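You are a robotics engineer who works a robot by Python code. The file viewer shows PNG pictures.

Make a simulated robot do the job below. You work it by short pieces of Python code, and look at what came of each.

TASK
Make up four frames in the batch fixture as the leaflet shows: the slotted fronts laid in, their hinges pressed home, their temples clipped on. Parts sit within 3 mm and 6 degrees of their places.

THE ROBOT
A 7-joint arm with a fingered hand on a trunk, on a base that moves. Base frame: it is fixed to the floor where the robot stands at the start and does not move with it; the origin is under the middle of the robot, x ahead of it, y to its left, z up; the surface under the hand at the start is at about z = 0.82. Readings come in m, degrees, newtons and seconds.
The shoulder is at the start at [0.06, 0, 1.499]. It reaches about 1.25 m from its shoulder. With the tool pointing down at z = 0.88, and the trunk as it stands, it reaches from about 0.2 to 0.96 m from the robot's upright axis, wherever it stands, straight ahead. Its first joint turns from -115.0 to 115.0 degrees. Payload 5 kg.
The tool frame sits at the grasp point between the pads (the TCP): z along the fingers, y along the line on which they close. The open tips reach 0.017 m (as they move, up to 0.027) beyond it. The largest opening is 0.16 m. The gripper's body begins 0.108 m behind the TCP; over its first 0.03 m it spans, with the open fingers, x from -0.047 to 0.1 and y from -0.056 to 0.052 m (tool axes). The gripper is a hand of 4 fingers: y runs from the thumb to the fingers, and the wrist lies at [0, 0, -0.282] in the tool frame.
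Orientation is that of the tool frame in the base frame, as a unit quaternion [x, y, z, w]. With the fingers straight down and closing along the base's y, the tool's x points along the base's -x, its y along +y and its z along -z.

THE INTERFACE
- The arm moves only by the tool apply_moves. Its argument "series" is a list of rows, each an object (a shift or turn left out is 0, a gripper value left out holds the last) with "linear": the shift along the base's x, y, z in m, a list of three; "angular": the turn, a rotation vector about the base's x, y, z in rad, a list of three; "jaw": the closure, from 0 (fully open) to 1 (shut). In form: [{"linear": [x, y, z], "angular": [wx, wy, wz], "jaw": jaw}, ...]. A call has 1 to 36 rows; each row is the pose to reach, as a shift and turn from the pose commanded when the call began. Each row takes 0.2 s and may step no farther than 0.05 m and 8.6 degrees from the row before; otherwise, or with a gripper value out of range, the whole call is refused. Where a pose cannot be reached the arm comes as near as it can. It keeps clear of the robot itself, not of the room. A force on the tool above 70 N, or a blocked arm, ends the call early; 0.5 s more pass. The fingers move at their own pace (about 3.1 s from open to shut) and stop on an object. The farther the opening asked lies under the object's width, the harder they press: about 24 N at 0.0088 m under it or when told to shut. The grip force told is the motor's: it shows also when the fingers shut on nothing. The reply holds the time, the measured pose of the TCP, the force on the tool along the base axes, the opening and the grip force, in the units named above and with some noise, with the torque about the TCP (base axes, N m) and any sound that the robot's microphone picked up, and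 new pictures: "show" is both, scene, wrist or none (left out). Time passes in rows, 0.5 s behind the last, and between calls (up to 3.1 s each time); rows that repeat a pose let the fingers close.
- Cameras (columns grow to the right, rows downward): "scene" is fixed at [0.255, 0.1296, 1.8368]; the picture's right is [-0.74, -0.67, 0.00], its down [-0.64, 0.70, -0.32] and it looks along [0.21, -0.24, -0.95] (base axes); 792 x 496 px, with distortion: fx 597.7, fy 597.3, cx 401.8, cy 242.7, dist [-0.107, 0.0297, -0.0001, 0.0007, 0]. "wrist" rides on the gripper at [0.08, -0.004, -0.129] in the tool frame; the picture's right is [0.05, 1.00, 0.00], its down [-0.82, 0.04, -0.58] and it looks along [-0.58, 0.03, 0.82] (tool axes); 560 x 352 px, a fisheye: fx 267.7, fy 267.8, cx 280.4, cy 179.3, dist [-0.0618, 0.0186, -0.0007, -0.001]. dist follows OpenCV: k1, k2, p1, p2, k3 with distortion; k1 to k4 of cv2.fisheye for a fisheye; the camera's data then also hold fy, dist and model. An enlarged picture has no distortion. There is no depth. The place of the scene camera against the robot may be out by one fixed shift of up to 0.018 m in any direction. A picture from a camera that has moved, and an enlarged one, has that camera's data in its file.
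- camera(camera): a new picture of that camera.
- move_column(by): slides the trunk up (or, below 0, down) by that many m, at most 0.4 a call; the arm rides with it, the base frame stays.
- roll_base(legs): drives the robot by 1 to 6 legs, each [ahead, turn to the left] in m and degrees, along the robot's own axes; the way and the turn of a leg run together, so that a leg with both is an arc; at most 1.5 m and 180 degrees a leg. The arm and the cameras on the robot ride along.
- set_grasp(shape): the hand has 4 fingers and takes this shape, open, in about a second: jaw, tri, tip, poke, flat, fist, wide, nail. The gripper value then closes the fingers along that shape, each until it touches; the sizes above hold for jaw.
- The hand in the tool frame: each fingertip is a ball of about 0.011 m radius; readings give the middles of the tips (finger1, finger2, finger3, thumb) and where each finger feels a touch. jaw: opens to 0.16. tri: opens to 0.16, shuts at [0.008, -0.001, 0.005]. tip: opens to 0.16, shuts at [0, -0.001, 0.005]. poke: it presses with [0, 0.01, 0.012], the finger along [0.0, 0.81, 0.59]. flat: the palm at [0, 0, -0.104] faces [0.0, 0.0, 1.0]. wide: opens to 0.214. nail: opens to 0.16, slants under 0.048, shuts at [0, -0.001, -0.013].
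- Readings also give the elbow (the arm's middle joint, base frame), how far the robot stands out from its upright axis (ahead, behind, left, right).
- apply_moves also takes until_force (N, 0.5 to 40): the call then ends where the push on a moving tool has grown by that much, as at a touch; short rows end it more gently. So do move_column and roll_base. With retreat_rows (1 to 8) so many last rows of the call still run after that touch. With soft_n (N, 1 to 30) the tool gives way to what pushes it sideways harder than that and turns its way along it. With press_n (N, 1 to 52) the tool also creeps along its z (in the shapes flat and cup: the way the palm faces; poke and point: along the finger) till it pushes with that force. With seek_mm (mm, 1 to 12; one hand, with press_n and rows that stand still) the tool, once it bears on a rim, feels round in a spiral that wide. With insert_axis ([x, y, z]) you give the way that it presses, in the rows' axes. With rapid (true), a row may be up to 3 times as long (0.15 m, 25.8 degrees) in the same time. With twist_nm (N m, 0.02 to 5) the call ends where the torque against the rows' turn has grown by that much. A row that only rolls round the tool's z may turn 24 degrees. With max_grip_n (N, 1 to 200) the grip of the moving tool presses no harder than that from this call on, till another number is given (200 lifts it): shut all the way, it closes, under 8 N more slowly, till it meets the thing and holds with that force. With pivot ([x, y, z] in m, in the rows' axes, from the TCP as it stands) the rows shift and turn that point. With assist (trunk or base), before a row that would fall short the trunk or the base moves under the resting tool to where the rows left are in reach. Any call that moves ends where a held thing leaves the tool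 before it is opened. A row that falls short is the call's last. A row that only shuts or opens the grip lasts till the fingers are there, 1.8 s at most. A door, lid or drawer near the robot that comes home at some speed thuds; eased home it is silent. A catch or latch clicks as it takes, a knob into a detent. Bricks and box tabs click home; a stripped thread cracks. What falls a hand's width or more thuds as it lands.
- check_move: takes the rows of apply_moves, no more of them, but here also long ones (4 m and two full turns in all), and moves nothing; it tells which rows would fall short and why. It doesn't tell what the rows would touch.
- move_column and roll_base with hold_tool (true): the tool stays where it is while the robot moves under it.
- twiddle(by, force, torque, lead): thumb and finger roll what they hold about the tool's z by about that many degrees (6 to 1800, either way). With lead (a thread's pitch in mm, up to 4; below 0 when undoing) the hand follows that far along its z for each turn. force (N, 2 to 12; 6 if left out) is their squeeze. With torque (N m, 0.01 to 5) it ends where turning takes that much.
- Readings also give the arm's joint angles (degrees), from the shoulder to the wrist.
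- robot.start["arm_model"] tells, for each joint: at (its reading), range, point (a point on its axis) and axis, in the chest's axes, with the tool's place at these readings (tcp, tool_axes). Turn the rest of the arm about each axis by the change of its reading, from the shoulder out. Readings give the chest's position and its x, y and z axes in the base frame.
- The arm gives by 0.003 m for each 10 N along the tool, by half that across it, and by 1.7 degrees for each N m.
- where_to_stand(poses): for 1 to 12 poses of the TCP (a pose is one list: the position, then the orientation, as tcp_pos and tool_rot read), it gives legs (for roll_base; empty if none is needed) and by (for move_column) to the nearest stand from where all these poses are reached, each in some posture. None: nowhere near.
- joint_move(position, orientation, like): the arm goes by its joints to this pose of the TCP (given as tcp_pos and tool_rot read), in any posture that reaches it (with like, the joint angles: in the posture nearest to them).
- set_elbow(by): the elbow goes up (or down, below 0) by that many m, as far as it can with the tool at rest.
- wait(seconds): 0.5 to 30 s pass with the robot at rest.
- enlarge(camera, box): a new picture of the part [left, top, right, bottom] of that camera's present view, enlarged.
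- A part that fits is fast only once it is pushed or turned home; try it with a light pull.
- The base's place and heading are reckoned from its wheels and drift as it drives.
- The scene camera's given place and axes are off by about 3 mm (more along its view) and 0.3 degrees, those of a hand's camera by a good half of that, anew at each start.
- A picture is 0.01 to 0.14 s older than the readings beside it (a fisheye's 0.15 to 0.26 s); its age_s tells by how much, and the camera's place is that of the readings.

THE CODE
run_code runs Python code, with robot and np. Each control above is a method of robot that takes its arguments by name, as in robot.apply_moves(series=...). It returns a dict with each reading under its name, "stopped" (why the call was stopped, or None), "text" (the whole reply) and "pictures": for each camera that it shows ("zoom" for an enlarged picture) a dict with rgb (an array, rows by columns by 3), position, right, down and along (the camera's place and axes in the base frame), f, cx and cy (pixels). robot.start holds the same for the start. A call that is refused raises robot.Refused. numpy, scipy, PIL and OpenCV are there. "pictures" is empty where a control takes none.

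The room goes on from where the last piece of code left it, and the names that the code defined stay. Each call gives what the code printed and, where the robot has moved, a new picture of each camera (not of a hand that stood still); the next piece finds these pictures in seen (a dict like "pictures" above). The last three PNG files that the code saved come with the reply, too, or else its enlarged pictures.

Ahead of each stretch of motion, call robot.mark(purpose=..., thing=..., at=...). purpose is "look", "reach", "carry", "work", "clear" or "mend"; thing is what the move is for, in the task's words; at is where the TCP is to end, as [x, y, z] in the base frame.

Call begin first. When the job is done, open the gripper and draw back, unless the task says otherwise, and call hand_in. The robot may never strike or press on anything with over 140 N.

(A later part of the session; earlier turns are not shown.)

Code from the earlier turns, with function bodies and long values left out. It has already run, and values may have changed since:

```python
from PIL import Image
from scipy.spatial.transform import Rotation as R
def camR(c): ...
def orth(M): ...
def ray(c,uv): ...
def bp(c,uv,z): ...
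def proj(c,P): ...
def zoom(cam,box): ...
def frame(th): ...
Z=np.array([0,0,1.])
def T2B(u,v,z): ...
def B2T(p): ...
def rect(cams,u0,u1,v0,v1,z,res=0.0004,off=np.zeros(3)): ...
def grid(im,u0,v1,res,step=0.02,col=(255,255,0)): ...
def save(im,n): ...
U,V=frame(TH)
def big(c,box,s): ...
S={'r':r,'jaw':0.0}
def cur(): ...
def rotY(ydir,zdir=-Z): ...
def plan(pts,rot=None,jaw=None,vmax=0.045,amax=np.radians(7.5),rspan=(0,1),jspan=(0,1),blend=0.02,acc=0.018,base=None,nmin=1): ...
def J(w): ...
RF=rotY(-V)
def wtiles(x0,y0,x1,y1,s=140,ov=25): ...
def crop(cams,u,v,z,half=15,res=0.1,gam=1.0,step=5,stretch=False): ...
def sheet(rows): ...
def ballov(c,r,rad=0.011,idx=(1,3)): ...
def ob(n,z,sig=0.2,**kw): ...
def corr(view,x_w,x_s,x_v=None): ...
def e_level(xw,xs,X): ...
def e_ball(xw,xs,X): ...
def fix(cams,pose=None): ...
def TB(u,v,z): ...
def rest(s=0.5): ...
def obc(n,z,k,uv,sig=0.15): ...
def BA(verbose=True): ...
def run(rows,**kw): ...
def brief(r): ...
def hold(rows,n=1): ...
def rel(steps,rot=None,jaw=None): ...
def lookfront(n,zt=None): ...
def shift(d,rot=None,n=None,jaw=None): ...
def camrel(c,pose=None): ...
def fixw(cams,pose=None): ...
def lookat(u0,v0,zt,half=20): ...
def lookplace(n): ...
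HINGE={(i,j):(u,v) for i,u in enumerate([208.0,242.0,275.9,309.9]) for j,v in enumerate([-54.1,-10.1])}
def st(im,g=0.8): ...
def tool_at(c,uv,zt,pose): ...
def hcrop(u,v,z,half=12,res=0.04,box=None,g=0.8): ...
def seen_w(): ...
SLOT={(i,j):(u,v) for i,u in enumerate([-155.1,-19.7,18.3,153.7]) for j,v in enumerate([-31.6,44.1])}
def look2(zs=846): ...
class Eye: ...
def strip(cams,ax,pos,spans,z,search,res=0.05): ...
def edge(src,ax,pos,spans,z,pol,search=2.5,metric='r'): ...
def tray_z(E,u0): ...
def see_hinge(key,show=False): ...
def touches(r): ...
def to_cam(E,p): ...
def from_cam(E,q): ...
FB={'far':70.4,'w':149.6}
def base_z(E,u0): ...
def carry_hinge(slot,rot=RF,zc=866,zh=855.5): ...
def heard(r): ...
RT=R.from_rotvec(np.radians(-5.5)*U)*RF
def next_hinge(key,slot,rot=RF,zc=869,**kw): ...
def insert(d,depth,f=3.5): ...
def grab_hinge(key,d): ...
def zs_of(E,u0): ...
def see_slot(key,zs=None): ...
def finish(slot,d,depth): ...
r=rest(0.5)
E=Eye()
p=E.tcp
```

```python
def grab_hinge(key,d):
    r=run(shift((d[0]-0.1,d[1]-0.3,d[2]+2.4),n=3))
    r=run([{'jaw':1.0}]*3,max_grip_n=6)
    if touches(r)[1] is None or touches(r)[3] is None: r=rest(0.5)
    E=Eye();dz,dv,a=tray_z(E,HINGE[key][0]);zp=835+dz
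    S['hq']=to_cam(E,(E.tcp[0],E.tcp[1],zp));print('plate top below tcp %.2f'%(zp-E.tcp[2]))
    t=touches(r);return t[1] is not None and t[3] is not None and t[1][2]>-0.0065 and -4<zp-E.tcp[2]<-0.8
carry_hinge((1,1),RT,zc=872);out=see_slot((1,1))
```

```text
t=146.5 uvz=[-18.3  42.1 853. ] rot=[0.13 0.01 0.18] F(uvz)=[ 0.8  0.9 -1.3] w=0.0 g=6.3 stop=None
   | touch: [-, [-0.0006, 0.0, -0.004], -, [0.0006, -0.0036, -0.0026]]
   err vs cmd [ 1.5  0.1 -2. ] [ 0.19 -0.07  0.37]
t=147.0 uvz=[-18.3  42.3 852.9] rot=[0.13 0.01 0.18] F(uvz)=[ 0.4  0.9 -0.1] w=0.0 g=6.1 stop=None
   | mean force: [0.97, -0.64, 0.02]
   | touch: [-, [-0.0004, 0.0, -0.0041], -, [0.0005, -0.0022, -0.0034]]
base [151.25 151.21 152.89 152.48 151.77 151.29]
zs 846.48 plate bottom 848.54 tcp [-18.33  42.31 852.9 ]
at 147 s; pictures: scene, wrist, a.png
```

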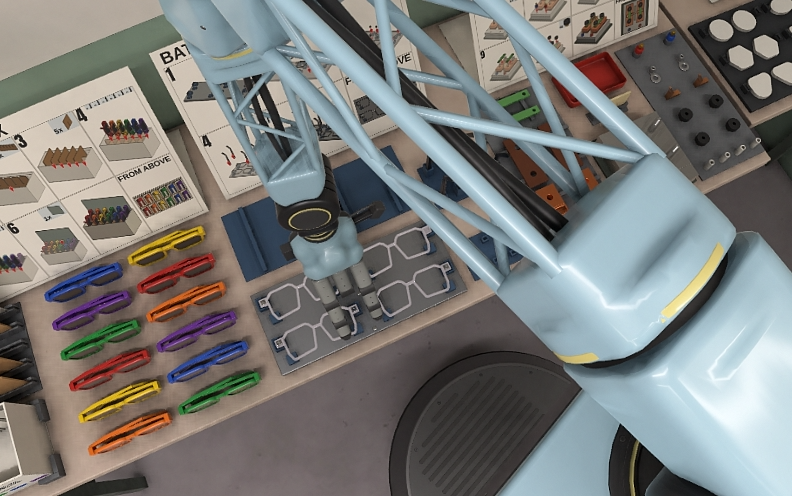

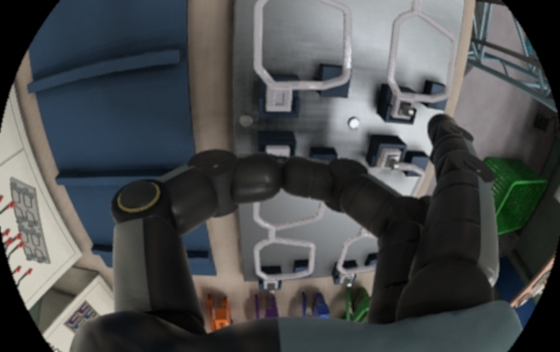

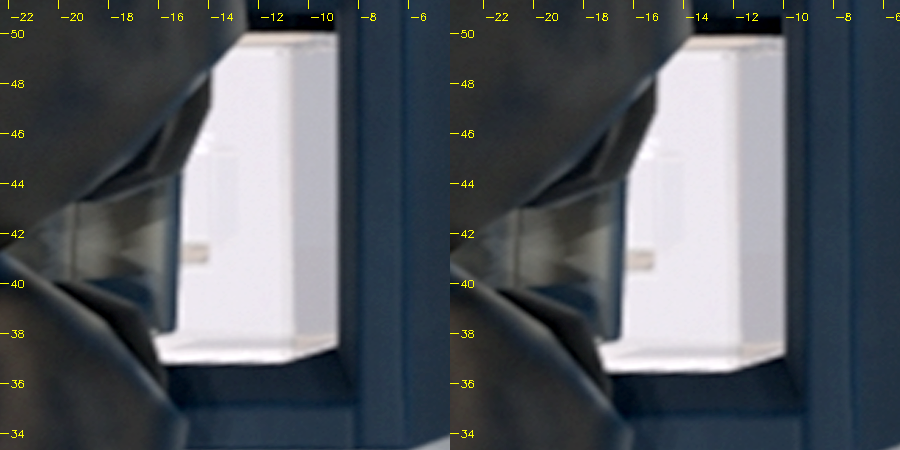

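```python
def insert(d,depth,f=3.5):
    zz=[-min(1.0,depth*0.1),-min(2.5,depth*0.35)]+list(-np.linspace(min(4,depth*0.8),depth+3,5))
    robot.mark(purpose='work',thing='hinge',at=(cur()[0]+(U*d[0]+V*d[1]-Z*depth)/1000).tolist())
    return run(rel([(d[0],d[1],z) for z in zz]),until_force=f)
if finish((1,1),(0.7,1.0),2.1):
    save(np.array(Image.open('a.png')),'done');out=next_hinge((2,1),(2,1),RT,zc=872,zh=857)
```

```text
t=148.8 uvz=[-18.   43.2 850.2] rot=[0.13 0.01 0.18] F(uvz)=[-0.9  1.   0.7] w=0.0 g=5.8 stop=stopped in row 7: the force on the tool changed by as much as was asked; the commanded pose now lies on the row's line, as far along as the tool got
   | touch: [-, [-0.0015, 0.0002, -0.004], -, [-0.0004, -0.0041, -0.0029]]
   | stopped in row 7: the force on the tool changed by as much as was asked; the commanded pose now lies on the row's line, as far along as the tool got
t=149.3 uvz=[-17.7  43.1 850.3] rot=[0.13 0.01 0.18] F(uvz)=[-2.6  0.5 -0.5] w=0.0 g=5.9 stop=None
   | mean force: [1.01, 0.94, 0.68]
   | touch: [-, [-0.001, 0.0005, -0.0036], -, [0.0001, -0.002, -0.0032]]
base [150.34 150.52 152.3  151.91 151.17 150.61]
zs 845.83 plate bottom 845.74 tcp [-17.69  43.11 850.3 ]
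gap -0.08421161493060936
at 149 s; pictures: scene, wrist, a.png
```

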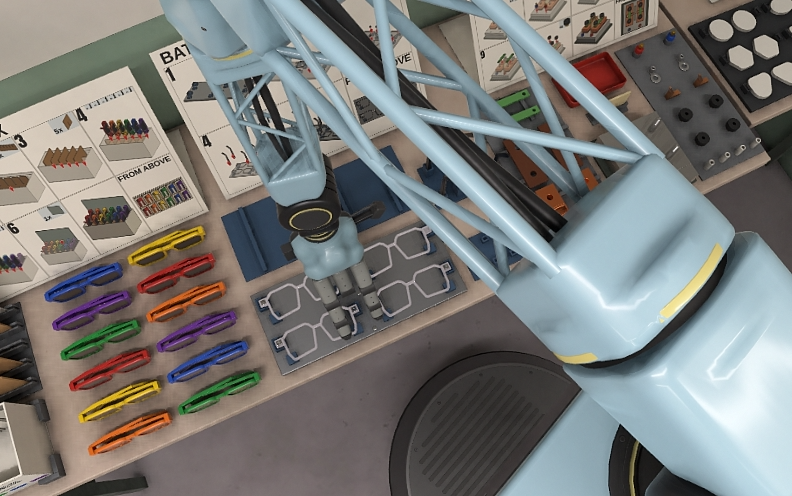

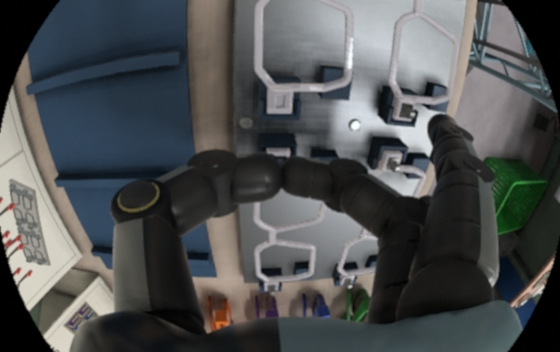

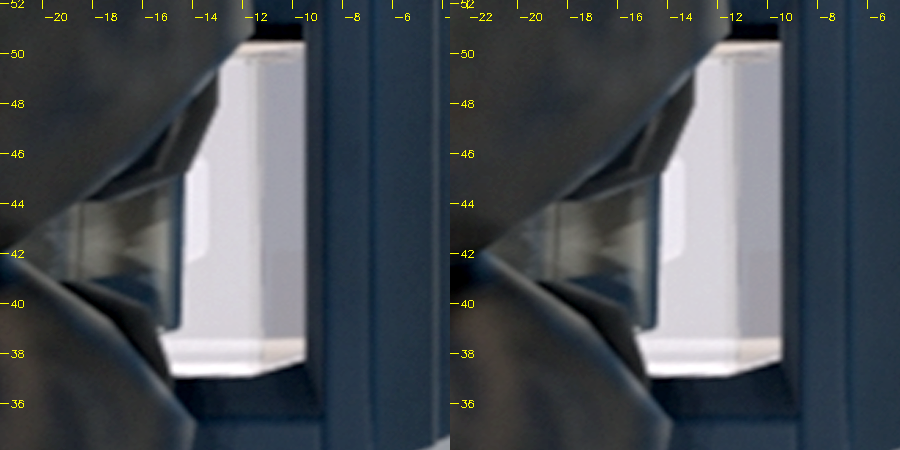

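```python
r=run(rel([(0,0.3,-0.8),(0,0.3,-1.6),(0,0.3,-2.4),(0,0.3,-3.2),(0,0.3,-4)]),until_force=6.5)
if not heard(r): rest(0.5)
E,zs,zp=see_slot((1,1));print('gap',zp-1.4-zs)
```

```text
t=150.7 uvz=[-19.2  43.4 850.4] rot=[0.19 0.11 0.18] F(uvz)=[-0.5  0.2  6.4] w=0.0 g=6.0 stop=None
   | touch: [-, [0.0, 0.0001, -0.0037], -, [-0.0012, -0.0028, -0.0033]]
   | heard: snap
   err vs cmd [-1.2 -0.1  4.2] [ 0.06  0.1  -0.  ]
base [152.04 152.05 146.67 153.45 152.78 152.12]
zs 846.99 plate bottom 845.65 tcp [-19.19  43.35 850.4 ]
gap -1.3375252647114166
at 151 s; pictures: scene, wrist, a.png
```

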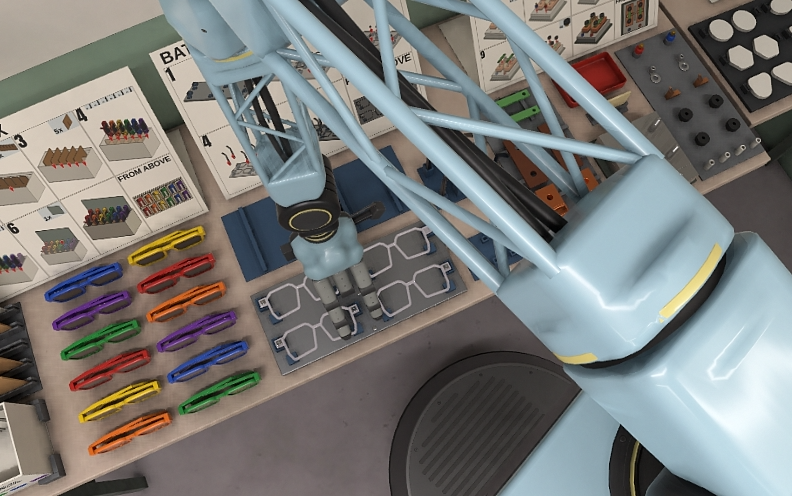

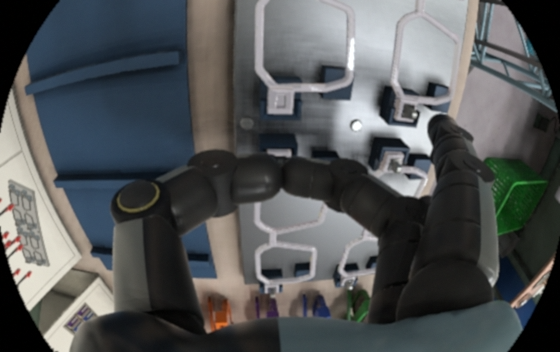

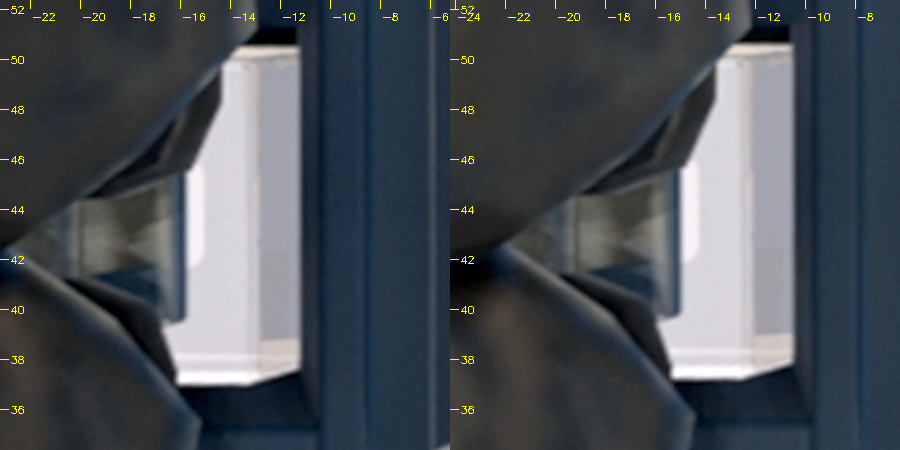

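```python
def next_hinge(key,slot,rot=RF,zc=869,**kw):
    p=B2T(cur()[0])*1000;fz=max(0,S['r']['ft_force'][2]-1.5)*0.45
    robot.mark(purpose='clear',thing='hinge',at=TB(p[0],p[1],zc).tolist())
    run(rel([(0,0,fz)]*(2 if fz>0.5 else 1),jaw=J(0.009)) if fz>0.5 else [{'jaw':J(0.009)}]);S['Rref']=rot
    u,v=HINGE[key];robot.mark(purpose='reach',thing='hinge',at=TB(u,v-1,837.5).tolist())
    run(plan([TB(p[0],p[1],zc+1),TB(u-0.3,v-1.4,zc),TB(u-0.3,v-1.4,847)],rot,blend=0.012,acc=0.01,rspan=(0.1,0.8)));rest(0.5)
    d,ok=see_hinge(key)
    if not ok: print('CHECK');return None
    if not grab_hinge(key,d): print('GRIP?');return None
    carry_hinge(slot,rot,zc=zc,**kw);return see_slot(slot)
out=next_hinge((2,1),(2,1),RT,zc=872,zh=857)
```

```text
t=152.4 uvz=[-17.8  42.9 850.2] rot=[0.13 0.01 0.18] F(uvz)=[ 0.8 -0.   0.1] w=9.2 g=0.1 stop=None
   err vs cmd [ 0.2 -0.5  1.8] [0. 0. 0.]
t=155.3 uvz=[274.2 -12.2 845.6] rot=[-0.25 -0.17 -0.22] F(uvz)=[ 0.1 -1.7 -0.4] w=9.1 g=0.1 stop=None
   err vs cmd [-1.2 -1.2  0.4] [-0.25 -0.17 -0.22]
t=155.8 uvz=[274.1 -12.4 845.7] rot=[-0.25 -0.17 -0.22] F(uvz)=[-0.6  0.9  0.9] w=9.1 g=0.1 stop=None
   | mean force: [-0.18, -0.52, -0.18]
tray w [75.83 75.88 75.86 75.87] zp 835.42 size 8.89 x 8.05 hinge-tcp [  1.21   0.18 -10.28]
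t=156.8 uvz=[276.8 -12.  839.5] rot=[-0.25 -0.17 -0.22] F(uvz)=[-0.6 -0.5  0.5] w=9.1 g=0.0 stop=None
   err vs cmd [ 0.3 -0.9  2.2] [-0.25 -0.17 -0.22]
t=158.4 uvz=[276.8 -11.9 839.6] rot=[-0.25 -0.17 -0.22] F(uvz)=[-0.5  0.2  0.2] w=0.0 g=6.1 stop=None
   | mean force: [-0.12, -0.2, -0.14]
   | touch: [-, [0.0004, 0.0009, -0.0031], -, [0.0013, -0.0016, -0.0034]]
   err vs cmd [ 0.3 -0.8  2.3] [-0.25 -0.17 -0.22]
plate top below tcp -2.40
t=161.0 uvz=[ 15.9  43.9 855.5] rot=[-0.03 -0.04 -0.32] F(uvz)=[0.1 0.5 0.3] w=0.0 g=5.9 stop=None
   | touch: [-, [0.0009, 0.0011, -0.0029], -, [0.0019, -0.0025, -0.0026]]
   err vs cmd [-1.7 -0.3  0.8] [-0.29 -0.21 -0.54]
t=161.5 uvz=[ 16.   43.8 855.7] rot=[ 0.03  0.05 -0.33] F(uvz)=[ 0.4 -0.8  0.1] w=0.0 g=6.5 stop=None
   | mean force: [0.18, -0.08, -0.36]
   | touch: [-, [-0.0001, 0.0019, -0.0029], -, [-0.0004, -0.0032, -0.0031]]
base [149.64 149.62 149.65 149.66 149.65 149.61]
zs 844.59 plate bottom 852.02 tcp [ 16.03  43.8  855.7 ]
at 162 s; pictures: scene, wrist, a.png
```

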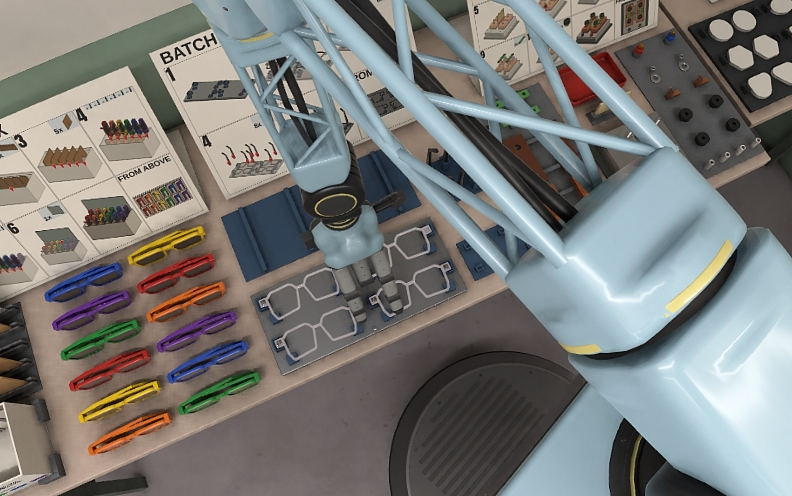

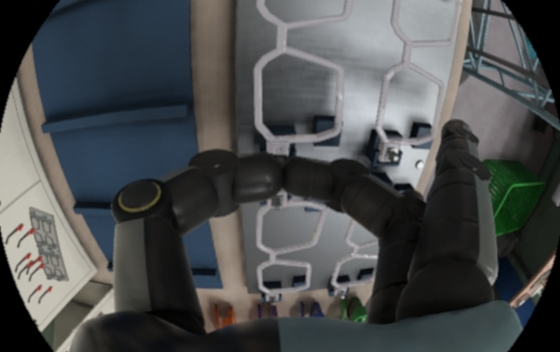

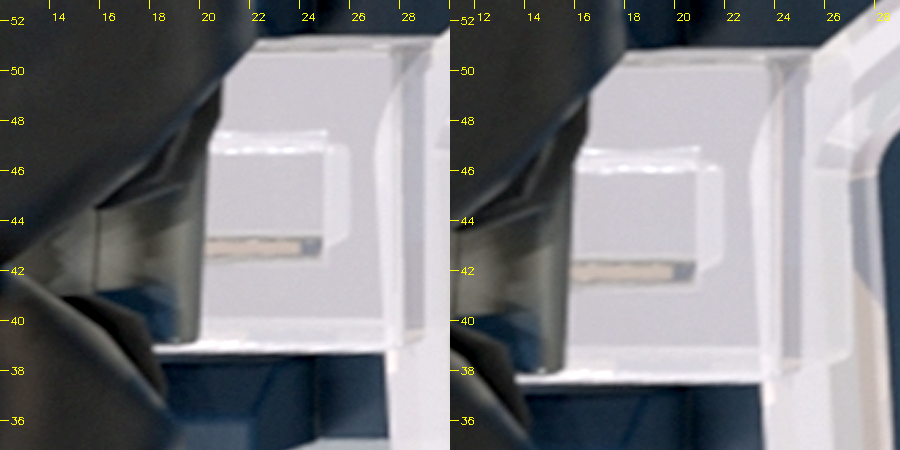

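```python
insert.__defaults__=(5.0,)
if finish((2,1),(1.6,1.0),7.4):
    save(np.array(Image.open('a.png')),'done');out=next_hinge((3,1),(3,1),RT,zc=872,zh=857)
```

```text
t=163.5 uvz=[ 21.2  45.5 851.2] rot=[-0.03 -0.04 -0.32] F(uvz)=[-0.4 -0.2 -1.2] w=0.0 g=5.8 stop=stopped in row 7: the force on the tool changed by as much as was asked; the commanded pose now lies on the row's line, as far along as the tool got
   | touch: [-, [0.0004, 0.0004, -0.0039], -, [0.0002, -0.0015, -0.0038]]
   | stopped in row 7: the force on the tool changed by as much as was asked; the commanded pose now lies on the row's line, as far along as the tool got
t=164.0 uvz=[ 21.   45.6 851.3] rot=[ 0.03  0.05 -0.33] F(uvz)=[-0.5  0.2 -0.2] w=0.0 g=6.0 stop=None
   | mean force: [0.17, -0.1, 0.03]
   | touch: [-, [-0.0005, 0.0017, -0.0042], -, [-0.0004, -0.0022, -0.003]]
base [151.11 151.   150.95 151.01 151.06 151.03]
zs 845.96 plate bottom 847.59 tcp [ 21.    45.64 851.3 ]
gap 1.6385016087801887
at 164 s; pictures: scene, wrist, a.png
```

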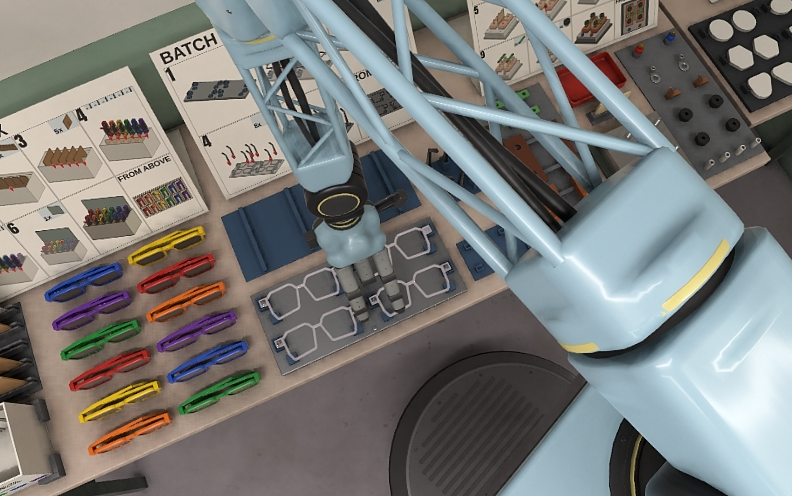

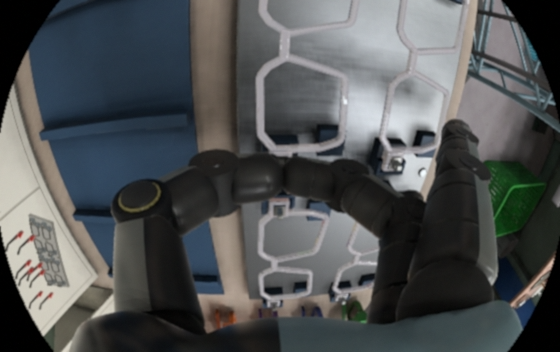

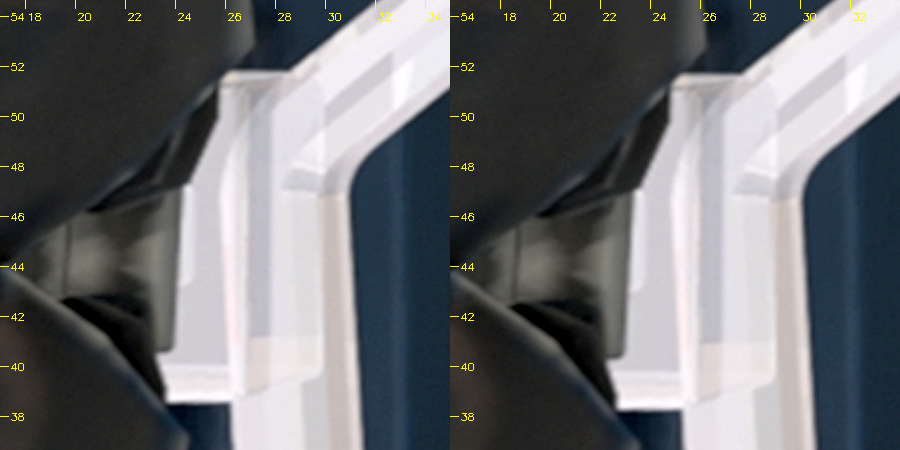

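```python
rows=rel([(-0.3,0.1,-0.5)],rot=(0,0,1.2))+rel([(-0.4,0.2,-z) for z in (1.3,2.1,2.9,3.7,4.5,5.3)],rot=(0,0,2.2))
r=run(rows,until_force=7.5)
if not heard(r): rest(0.5)
E,zs,zp=see_slot((2,1));print('gap',zp-1.4-zs)
```

```text
t=166.0 uvz=[ 19.7  45.1 847.7] rot=[0.06 0.   2.  ] F(uvz)=[-0.9  0.4  2.2] w=0.0 g=5.5 stop=stopped in row 7: the force on the tool changed by as much as was asked; the commanded pose now lies on the row's line, as far along as the tool got
   | touch: [-, [0.0014, 0.0002, -0.0058], -, [0.0013, -0.0019, -0.0052]]
   | stopped in row 7: the force on the tool changed by as much as was asked; the commanded pose now lies on the row's line, as far along as the tool got
t=166.5 uvz=[ 19.7  45.1 847.8] rot=[ 0.06 -0.    1.84] F(uvz)=[-0.4  0.5  1.5] w=0.0 g=5.7 stop=None
   | mean force: [0.28, 0.3, 2.14]
   | touch: [-, [0.0015, 0.0009, -0.0061], -, [0.001, -0.0018, -0.0046]]
base [150.02 149.88 149.84 149.87 149.92 149.94]
zs 844.85 plate bottom 844.08 tcp [ 19.71  45.11 847.8 ]
gap -0.7765890912907025
at 166 s; pictures: scene, wrist, a.png
```

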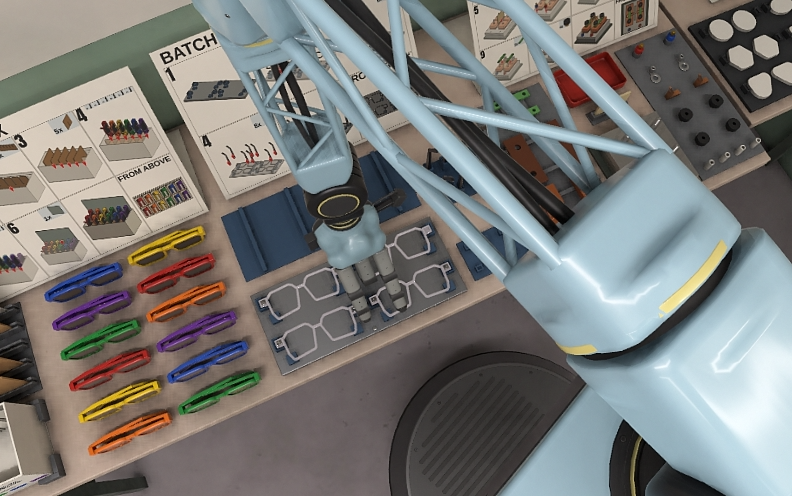

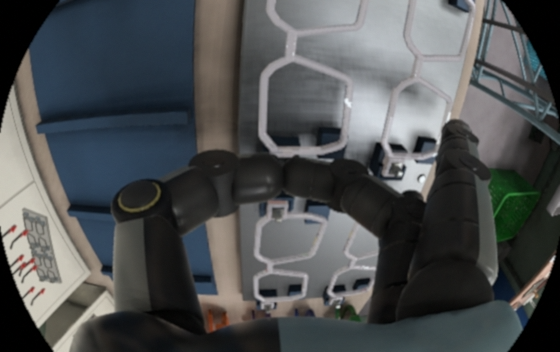

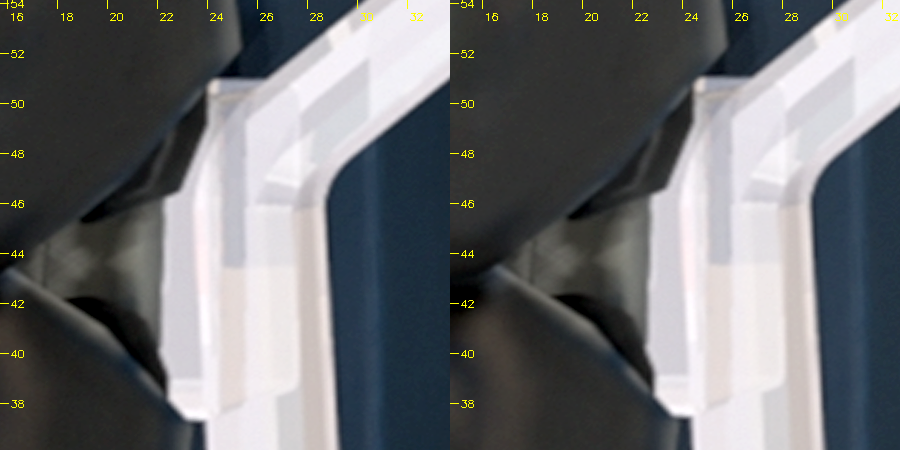

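```python
r=run(rel([(-0.3,0,-z) for z in (0.9,1.8,2.7,3.6,4.5,5.4,6.3)]),until_force=11,max_grip_n=10)
if not heard(r): rest(0.5)
E,zs,zp=see_slot((2,1));print('gap',zp-1.4-zs)
```

```text
t=168.0 uvz=[ 19.1  45.3 847.9] rot=[ 0.06 -0.    1.84] F(uvz)=[0.5 0.3 3.7] w=0.0 g=10.5 stop=stopped in row 5: the force on the tool changed by as much as was asked; the commanded pose now lies on the row's line, as far along as the tool got
   | touch: [-, [0.0016, 0.0007, -0.004], -, [0.0018, -0.0023, -0.0042]]
   | stopped in row 5: the force on the tool changed by as much as was asked; the commanded pose now lies on the row's line, as far along as the tool got
t=168.5 uvz=[ 19.5  45.  848.9] rot=[ 0.06 -0.    1.84] F(uvz)=[0.8 0.8 3.9] w=0.0 g=9.8 stop=None
   | mean force: [0.4, -0.6, 3.43]
   | touch: [-, [0.0008, 0.0007, -0.0039], -, [0.0018, -0.0017, -0.0033]]
base [151.65 150.89 150.89 150.86 150.95 150.94]
zs 845.85 plate bottom 845.18 tcp [ 19.52  45.03 848.9 ]
gap -0.6629953880238872
at 169 s; pictures: scene, wrist, a.png
```

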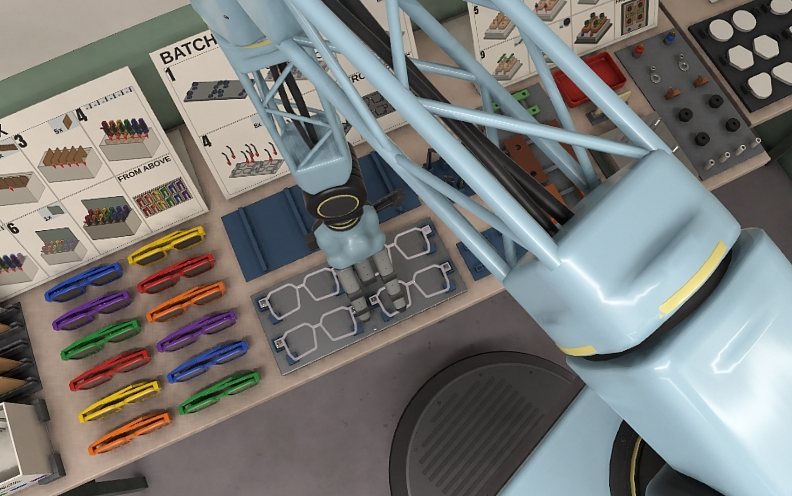

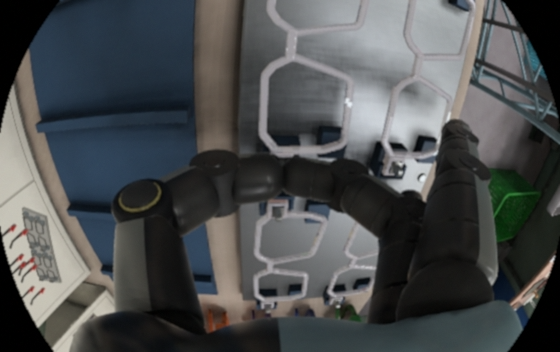

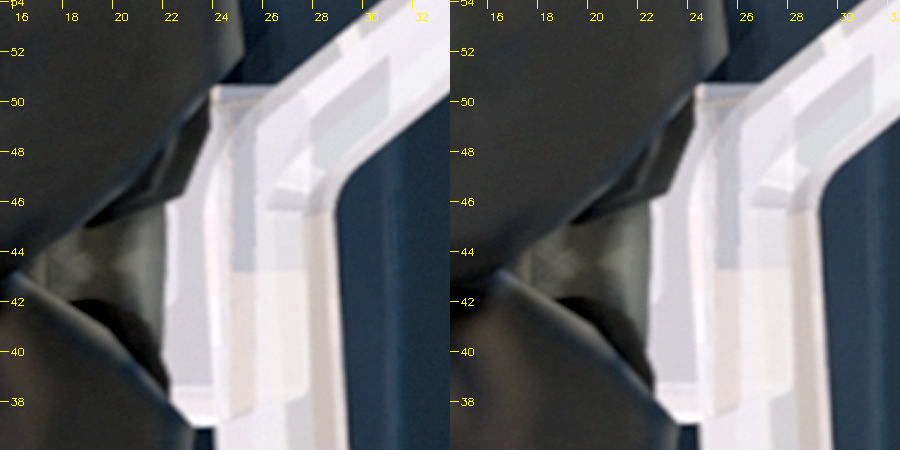

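```python
robot.mark(purpose='mend',thing='hinge',at=(cur()[0]+Z*0.002).tolist())
r=run(rel([(0,0,1.5)]*2,jaw=J(0.010)));r=rest(0.5)
E=Eye();zs=zs_of(E,18.3);print(zs,E.tcp,E.cam)
save(np.hstack([E.crop(18.3,44,zs,half=10,res=0.035),E.crop(-19.7,44,zs,half=10,res=0.035)]),'a')
```

```text
t=170.2 uvz=[ 18.6  45.3 847.7] rot=[-0.09 -0.04  1.84] F(uvz)=[ 1.  -0.2 -0.2] w=10.6 g=0.0 stop=None
   err vs cmd [-0.5 -0.  -1.7] [-0.16 -0.03  0.  ]
t=170.7 uvz=[ 18.6  45.3 847.8] rot=[-0.09 -0.04  1.84] F(uvz)=[ 0.1  0.2 -0.2] w=10.6 g=0.1 stop=None
   | mean force: [0.05, -0.04, -0.06]
base [151.85 151.17 151.17 151.17 151.21 151.18]
846.0858169902997 [ 18.55522385  45.27740792 847.8       ] [ 98.19723609  64.48799013 975.04244042]
at 171 s; pictures: scene, wrist, a.png
```

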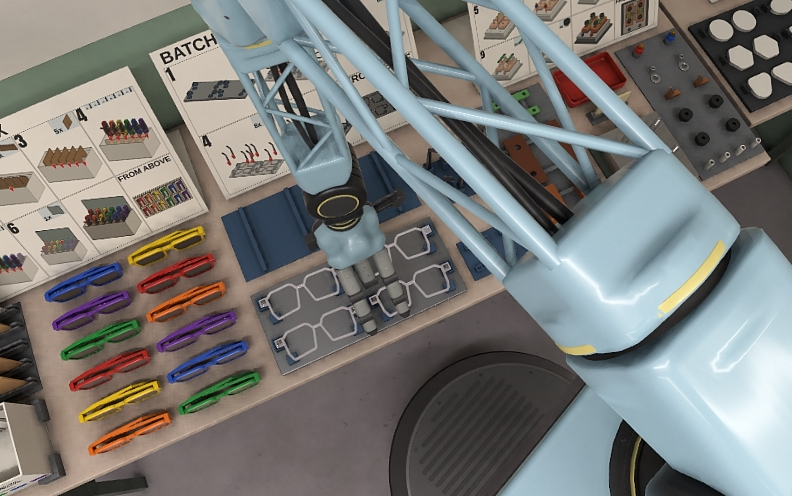

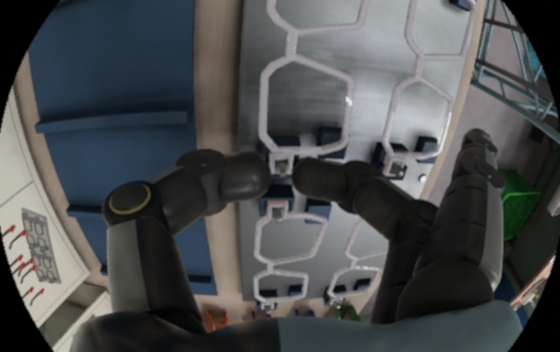

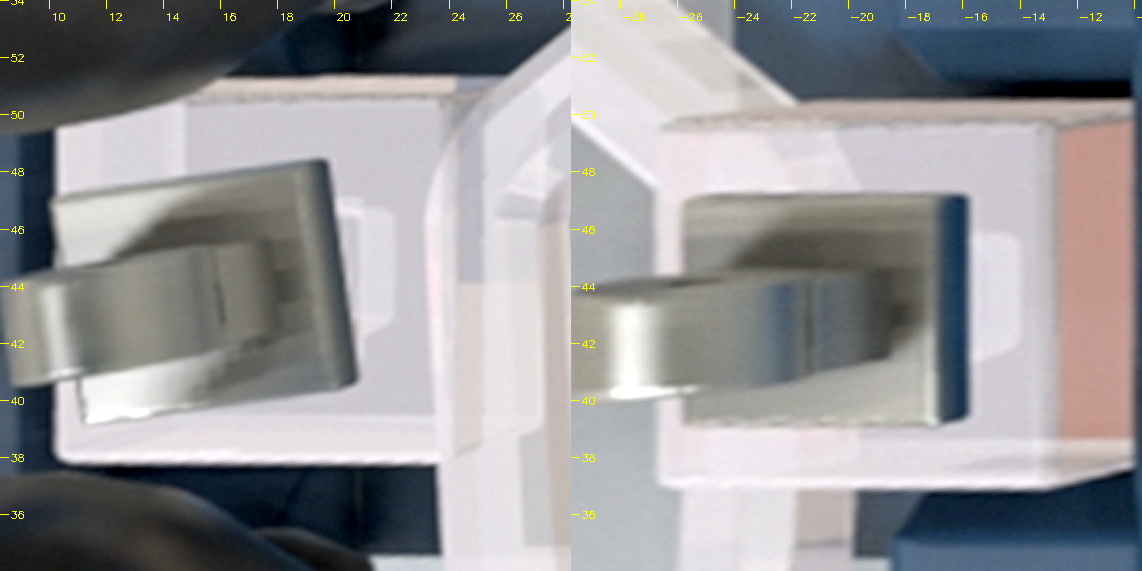

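```python
r=run(shift((-1.0,-0.5,4.6),n=3))
r=run([{'jaw':1.0}]*3,max_grip_n=8)
E=Eye();zs=zs_of(E,18.3);p=E.tcp;print(zs,p,S['r']['fingertips'])
S['hq']=to_cam(E,(p[0],p[1],zs+4.0));E,zs,zp=see_slot((2,1),zs)
```

```text
t=171.6 uvz=[ 17.   44.3 854.1] rot=[ 0.06 -0.    1.84] F(uvz)=[ 1.   0.3 -0.9] w=10.6 g=0.0 stop=None
   err vs cmd [-1.1 -0.5  0.1] [ 0. -0.  0.]
t=173.2 uvz=[ 16.9  44.  854. ] rot=[-0.09 -0.04  1.84] F(uvz)=[-0.2 -0.1 -0.5] w=0.0 g=8.1 stop=None
   | mean force: [-0.28, 0.17, 0.04]
   err vs cmd [-1.2 -0.7  0. ] [-0.16 -0.03  0.  ]
base [152.1  152.09 152.07 152.13 152.09 152.09]
847.0438673206504 [ 16.89987816  44.04865626 854.        ] [[0.0302, 0.109, -0.0023], [0.0003, 0.008, -0.0107], [-0.0302, 0.1103, -0.0046], [0.0, -0.0123, -0.0142]]
zs 847.04 plate bottom 849.64 tcp [ 16.9   44.05 854.  ]
at 173 s; pictures: scene, wrist, a.png
```

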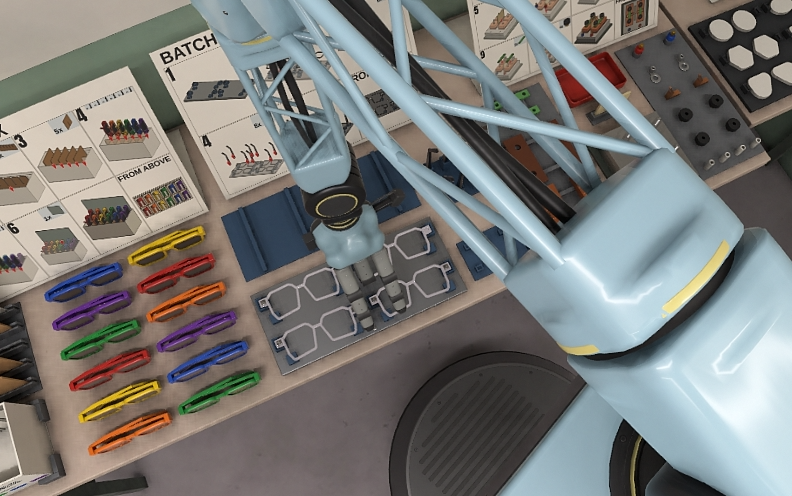

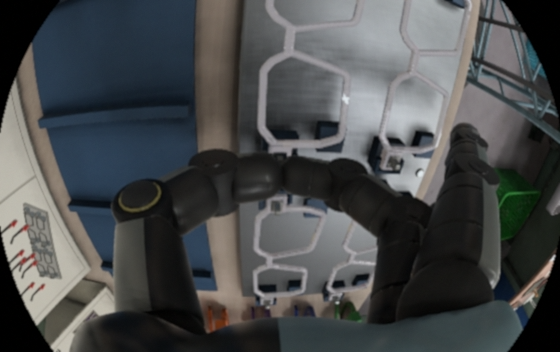

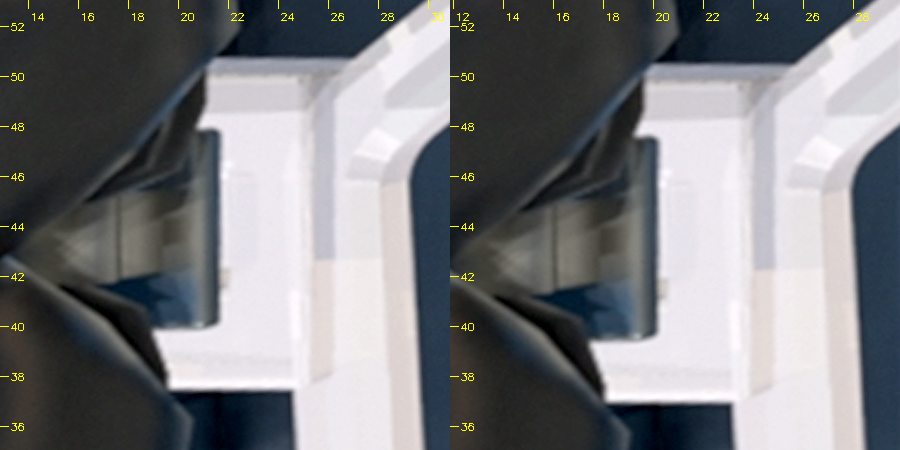

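```python
robot.mark(purpose='work',thing='hinge',at=(cur()[0]-Z*0.003).tolist())
r=run(rel([(0,-0.3,-z) for z in (0.8,1.6,2.4,3.2,4.0,4.8,5.6,6.4)]),until_force=7.5)
if not heard(r): rest(0.5)
E,zs,zp=see_slot((2,1));print('gap',zp-1.4-zs)
```

```text
t=175.2 uvz=[ 17.6  44.4 849.2] rot=[-0.09 -0.04  1.84] F(uvz)=[-0.1  0.1  2.6] w=0.0 g=8.1 stop=None
   | touch: [-, [0.0009, 0.0008, -0.0024], -, [0.0005, -0.0027, -0.0028]]
   | heard: snap
   err vs cmd [-0.5 -0.   1.6] [-0.16 -0.03  0.  ]
base [151.2  151.16 151.1  151.5  151.33 151.74]
zs 846.19 plate bottom 844.74 tcp [ 17.6   44.45 849.2 ]
gap -1.4445719560692396
at 175 s; pictures: scene, wrist, a.png
```

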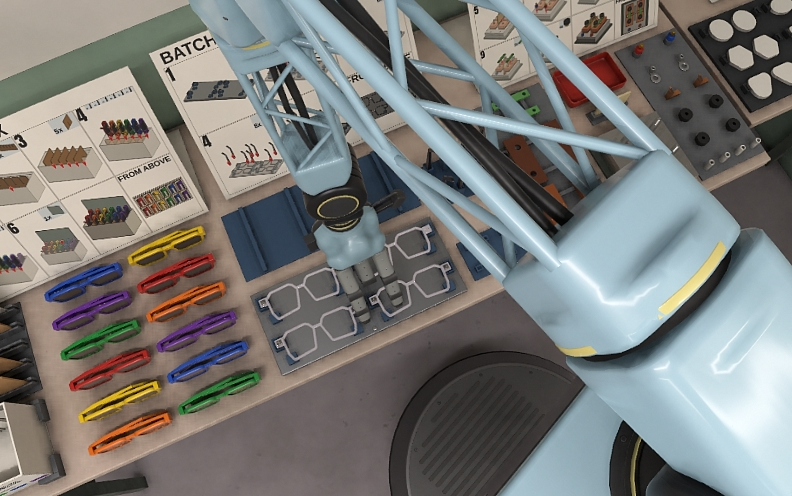

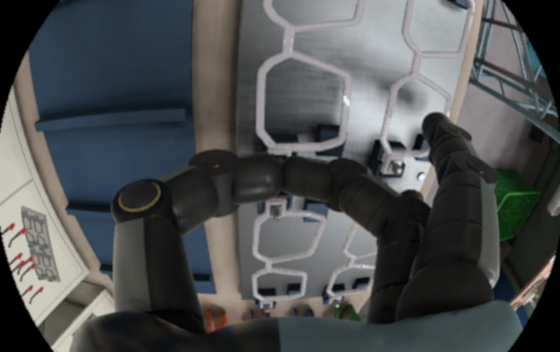

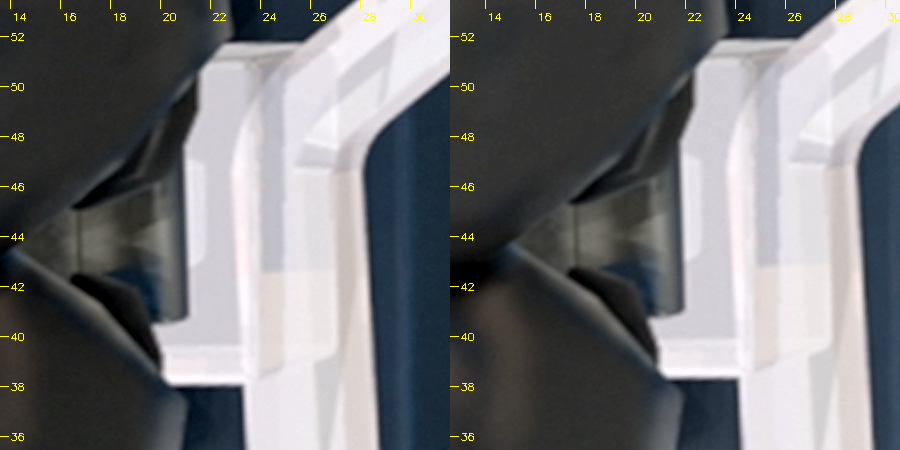

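```python
RT2=R.from_rotvec(np.radians(2.0)*Z)*RT
out=next_hinge((3,1),(3,1),RT2,zc=872,zh=857)
```

```text
t=176.9 uvz=[ 18.3  44.4 847.2] rot=[-0.09 -0.04  1.84] F(uvz)=[-0.1 -0.   0.2] w=8.8 g=0.1 stop=None
   | mean force: [-0.17, -0.05, 0.75]
   err vs cmd [ 0.2 -0.1 -0.4] [-0.16 -0.03  0.  ]
t=180.0 uvz=[309.6 -10.3 847.8] rot=[-0.07  0.24  0.4 ] F(uvz)=[-0.   0.3  0.2] w=8.8 g=0.1 stop=None
   err vs cmd [0.2 1.2 0.4] [-0.23  0.21  0.4 ]
t=180.5 uvz=[309.7 -10.2 847.9] rot=[-0.07  0.24  0.4 ] F(uvz)=[0.7 0.7 0.5] w=8.8 g=0.1 stop=None
   | mean force: [-0.21, 0.1, -0.06]
tray w [76.65] zp 836.97 size 8.92 x 7.99 hinge-tcp [  0.75  -0.42 -10.93]
t=181.6 uvz=[309.7 -11.5 839.7] rot=[-0.07  0.24  0.4 ] F(uvz)=[-0.2 -0.2 -0.9] w=8.8 g=0.0 stop=None
   err vs cmd [-0.4  0.6  0.8] [-0.23  0.21  0.4 ]
t=183.2 uvz=[309.6 -11.6 839.9] rot=[-0.07  0.24  0.4 ] F(uvz)=[-0.2  0.4  0.7] w=0.4 g=6.0 stop=None
   | mean force: [0.14, -0.15, 0.06]
   err vs cmd [-0.5  0.6  1. ] [-0.23  0.21  0.4 ]
t=183.7 uvz=[309.6 -11.6 839.9] rot=[-0.07  0.24  0.4 ] F(uvz)=[-0.5  0.4  0.4] w=0.4 g=5.6 stop=None
   | mean force: [0.71, -0.15, 0.64]
plate top below tcp -3.49
GRIP?
at 184 s; pictures: scene, wrist, 822_zoom.png, 827_zoom.png, 828_zoom.png
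```

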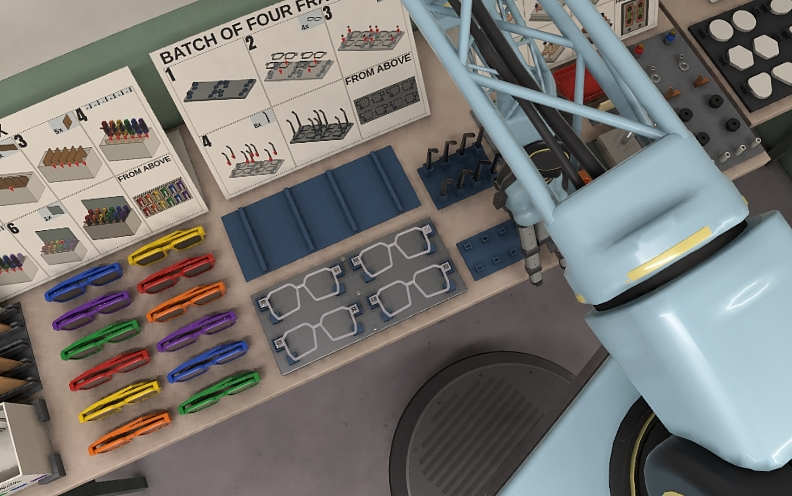

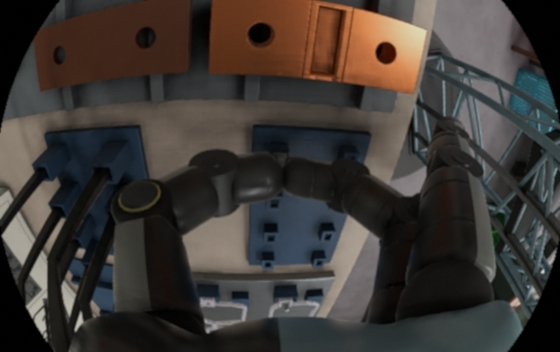

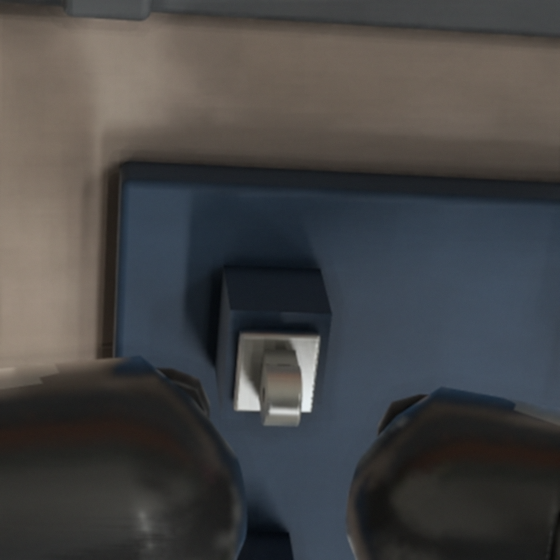

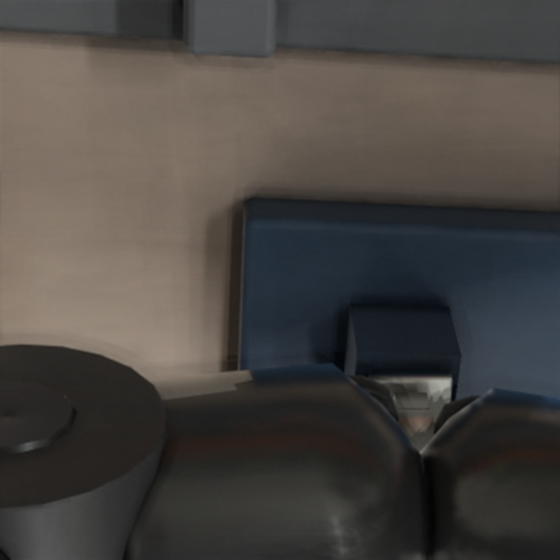

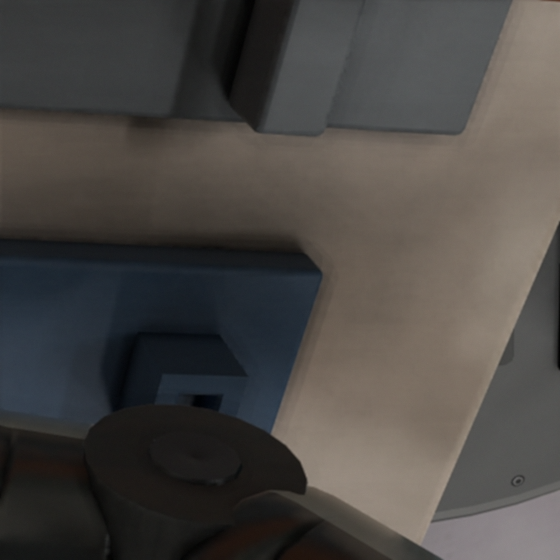

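```python
r=run(rel([(0,0,-0.8),(0,0,-1.4),(0,0,-1.4)]),max_grip_n=8.5);r=rest(0.5);print(r['fingertips'])
E=Eye();dz,dv,a=tray_z(E,HINGE[(3,1)][0]);zp=835+dz;S['hq']=to_cam(E,(E.tcp[0],E.tcp[1],zp));print('plate top below tcp %.2f'%(zp-E.tcp[2]))
save(E.crop(E.tcp[0]+4,E.tcp[1],zp,half=9,res=0.04),'a')
```

```text
t=184.6 uvz=[310.  -11.9 838.4] rot=[0.03 0.18 0.4 ] F(uvz)=[-1.1  0.2  4.2] w=0.4 g=8.6 stop=None
   | touch: [-, [0.0016, 0.0007, -0.0035], -, [0.0003, -0.0026, -0.0018]]
   err vs cmd [-0.1  0.2  0.9] [-0.13  0.15  0.4 ]
t=185.1 uvz=[309.9 -11.8 838.4] rot=[-0.07  0.24  0.4 ] F(uvz)=[-0.9  0.4  3.3] w=0.4 g=7.7 stop=None
   | mean force: [0.52, -0.06, 3.31]
   | touch: [-, [0.0007, 0.0012, -0.0037], -, [0.0, -0.0027, -0.002]]
[[0.0297, 0.1033, 0.0008], [0.0, 0.0074, -0.0127], [-0.03, 0.1048, 0.0012], [-0.0005, -0.0108, -0.0137]]
plate top below tcp -2.00
at 185 s; pictures: scene, wrist, a.png
```

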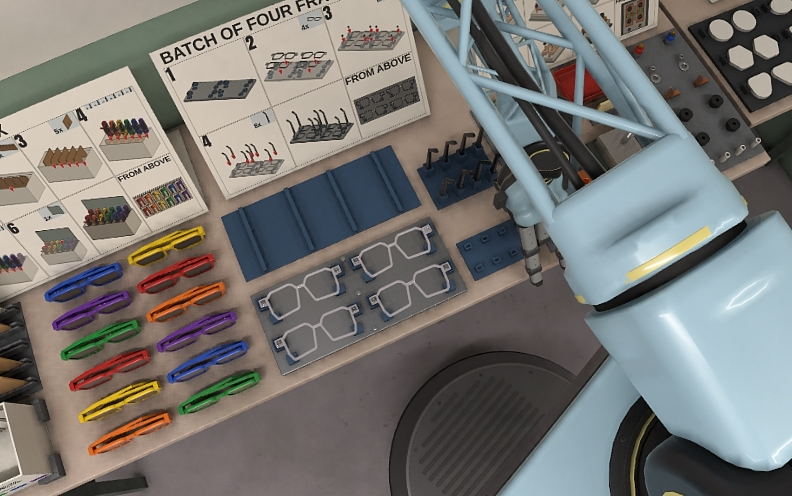

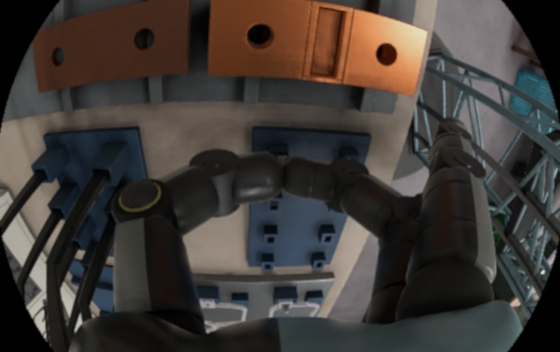

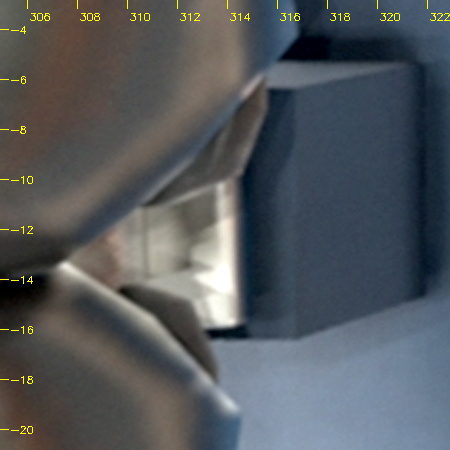

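```python
carry_hinge((3,1),RT2,zc=866,zh=857);out=see_slot((3,1))
```

```text
t=187.4 uvz=[209.4  27.7 867.2] rot=[ 3.04  2.41 -6.73] F(uvz)=[ 5.4 -2.9  2.2] w=0.4 g=8.4 stop=stopped in row 8: the force on the tool passed its limit at 74 N (the readings are from after the stop); the commanded pose is now the measured one
   | touch: [-, [-0.0002, 0.0026, -0.0028], -, [-0.0004, -0.0018, -0.002]]
   | stops so far: 1, the hardest at 74 N
   | stopped in row 8: the force on the tool passed its limit at 74 N (the readings are from after the stop); the commanded pose is now the measured one
t=187.9 uvz=[212.2  25.9 868.4] rot=[ 2.51  1.83 -6.04] F(uvz)=[ 7.  -0.4  0.5] w=0.4 g=7.8 stop=None
   | mean force: [-2.73, -4.87, 1.0]
   | touch: [-, [-0.0005, 0.0014, -0.0027], -, [-0.0135, -0.0626, -0.0553]]
   | stops so far: 1, the hardest at 74 N
tray [76.58 76.55 76.58 76.57]
zs 847.35 plate bottom 865.02 tcp [212.17  25.95 868.4 ]
at 188 s; hardest force stop 74 N; pictures: scene, wrist, a.png
```

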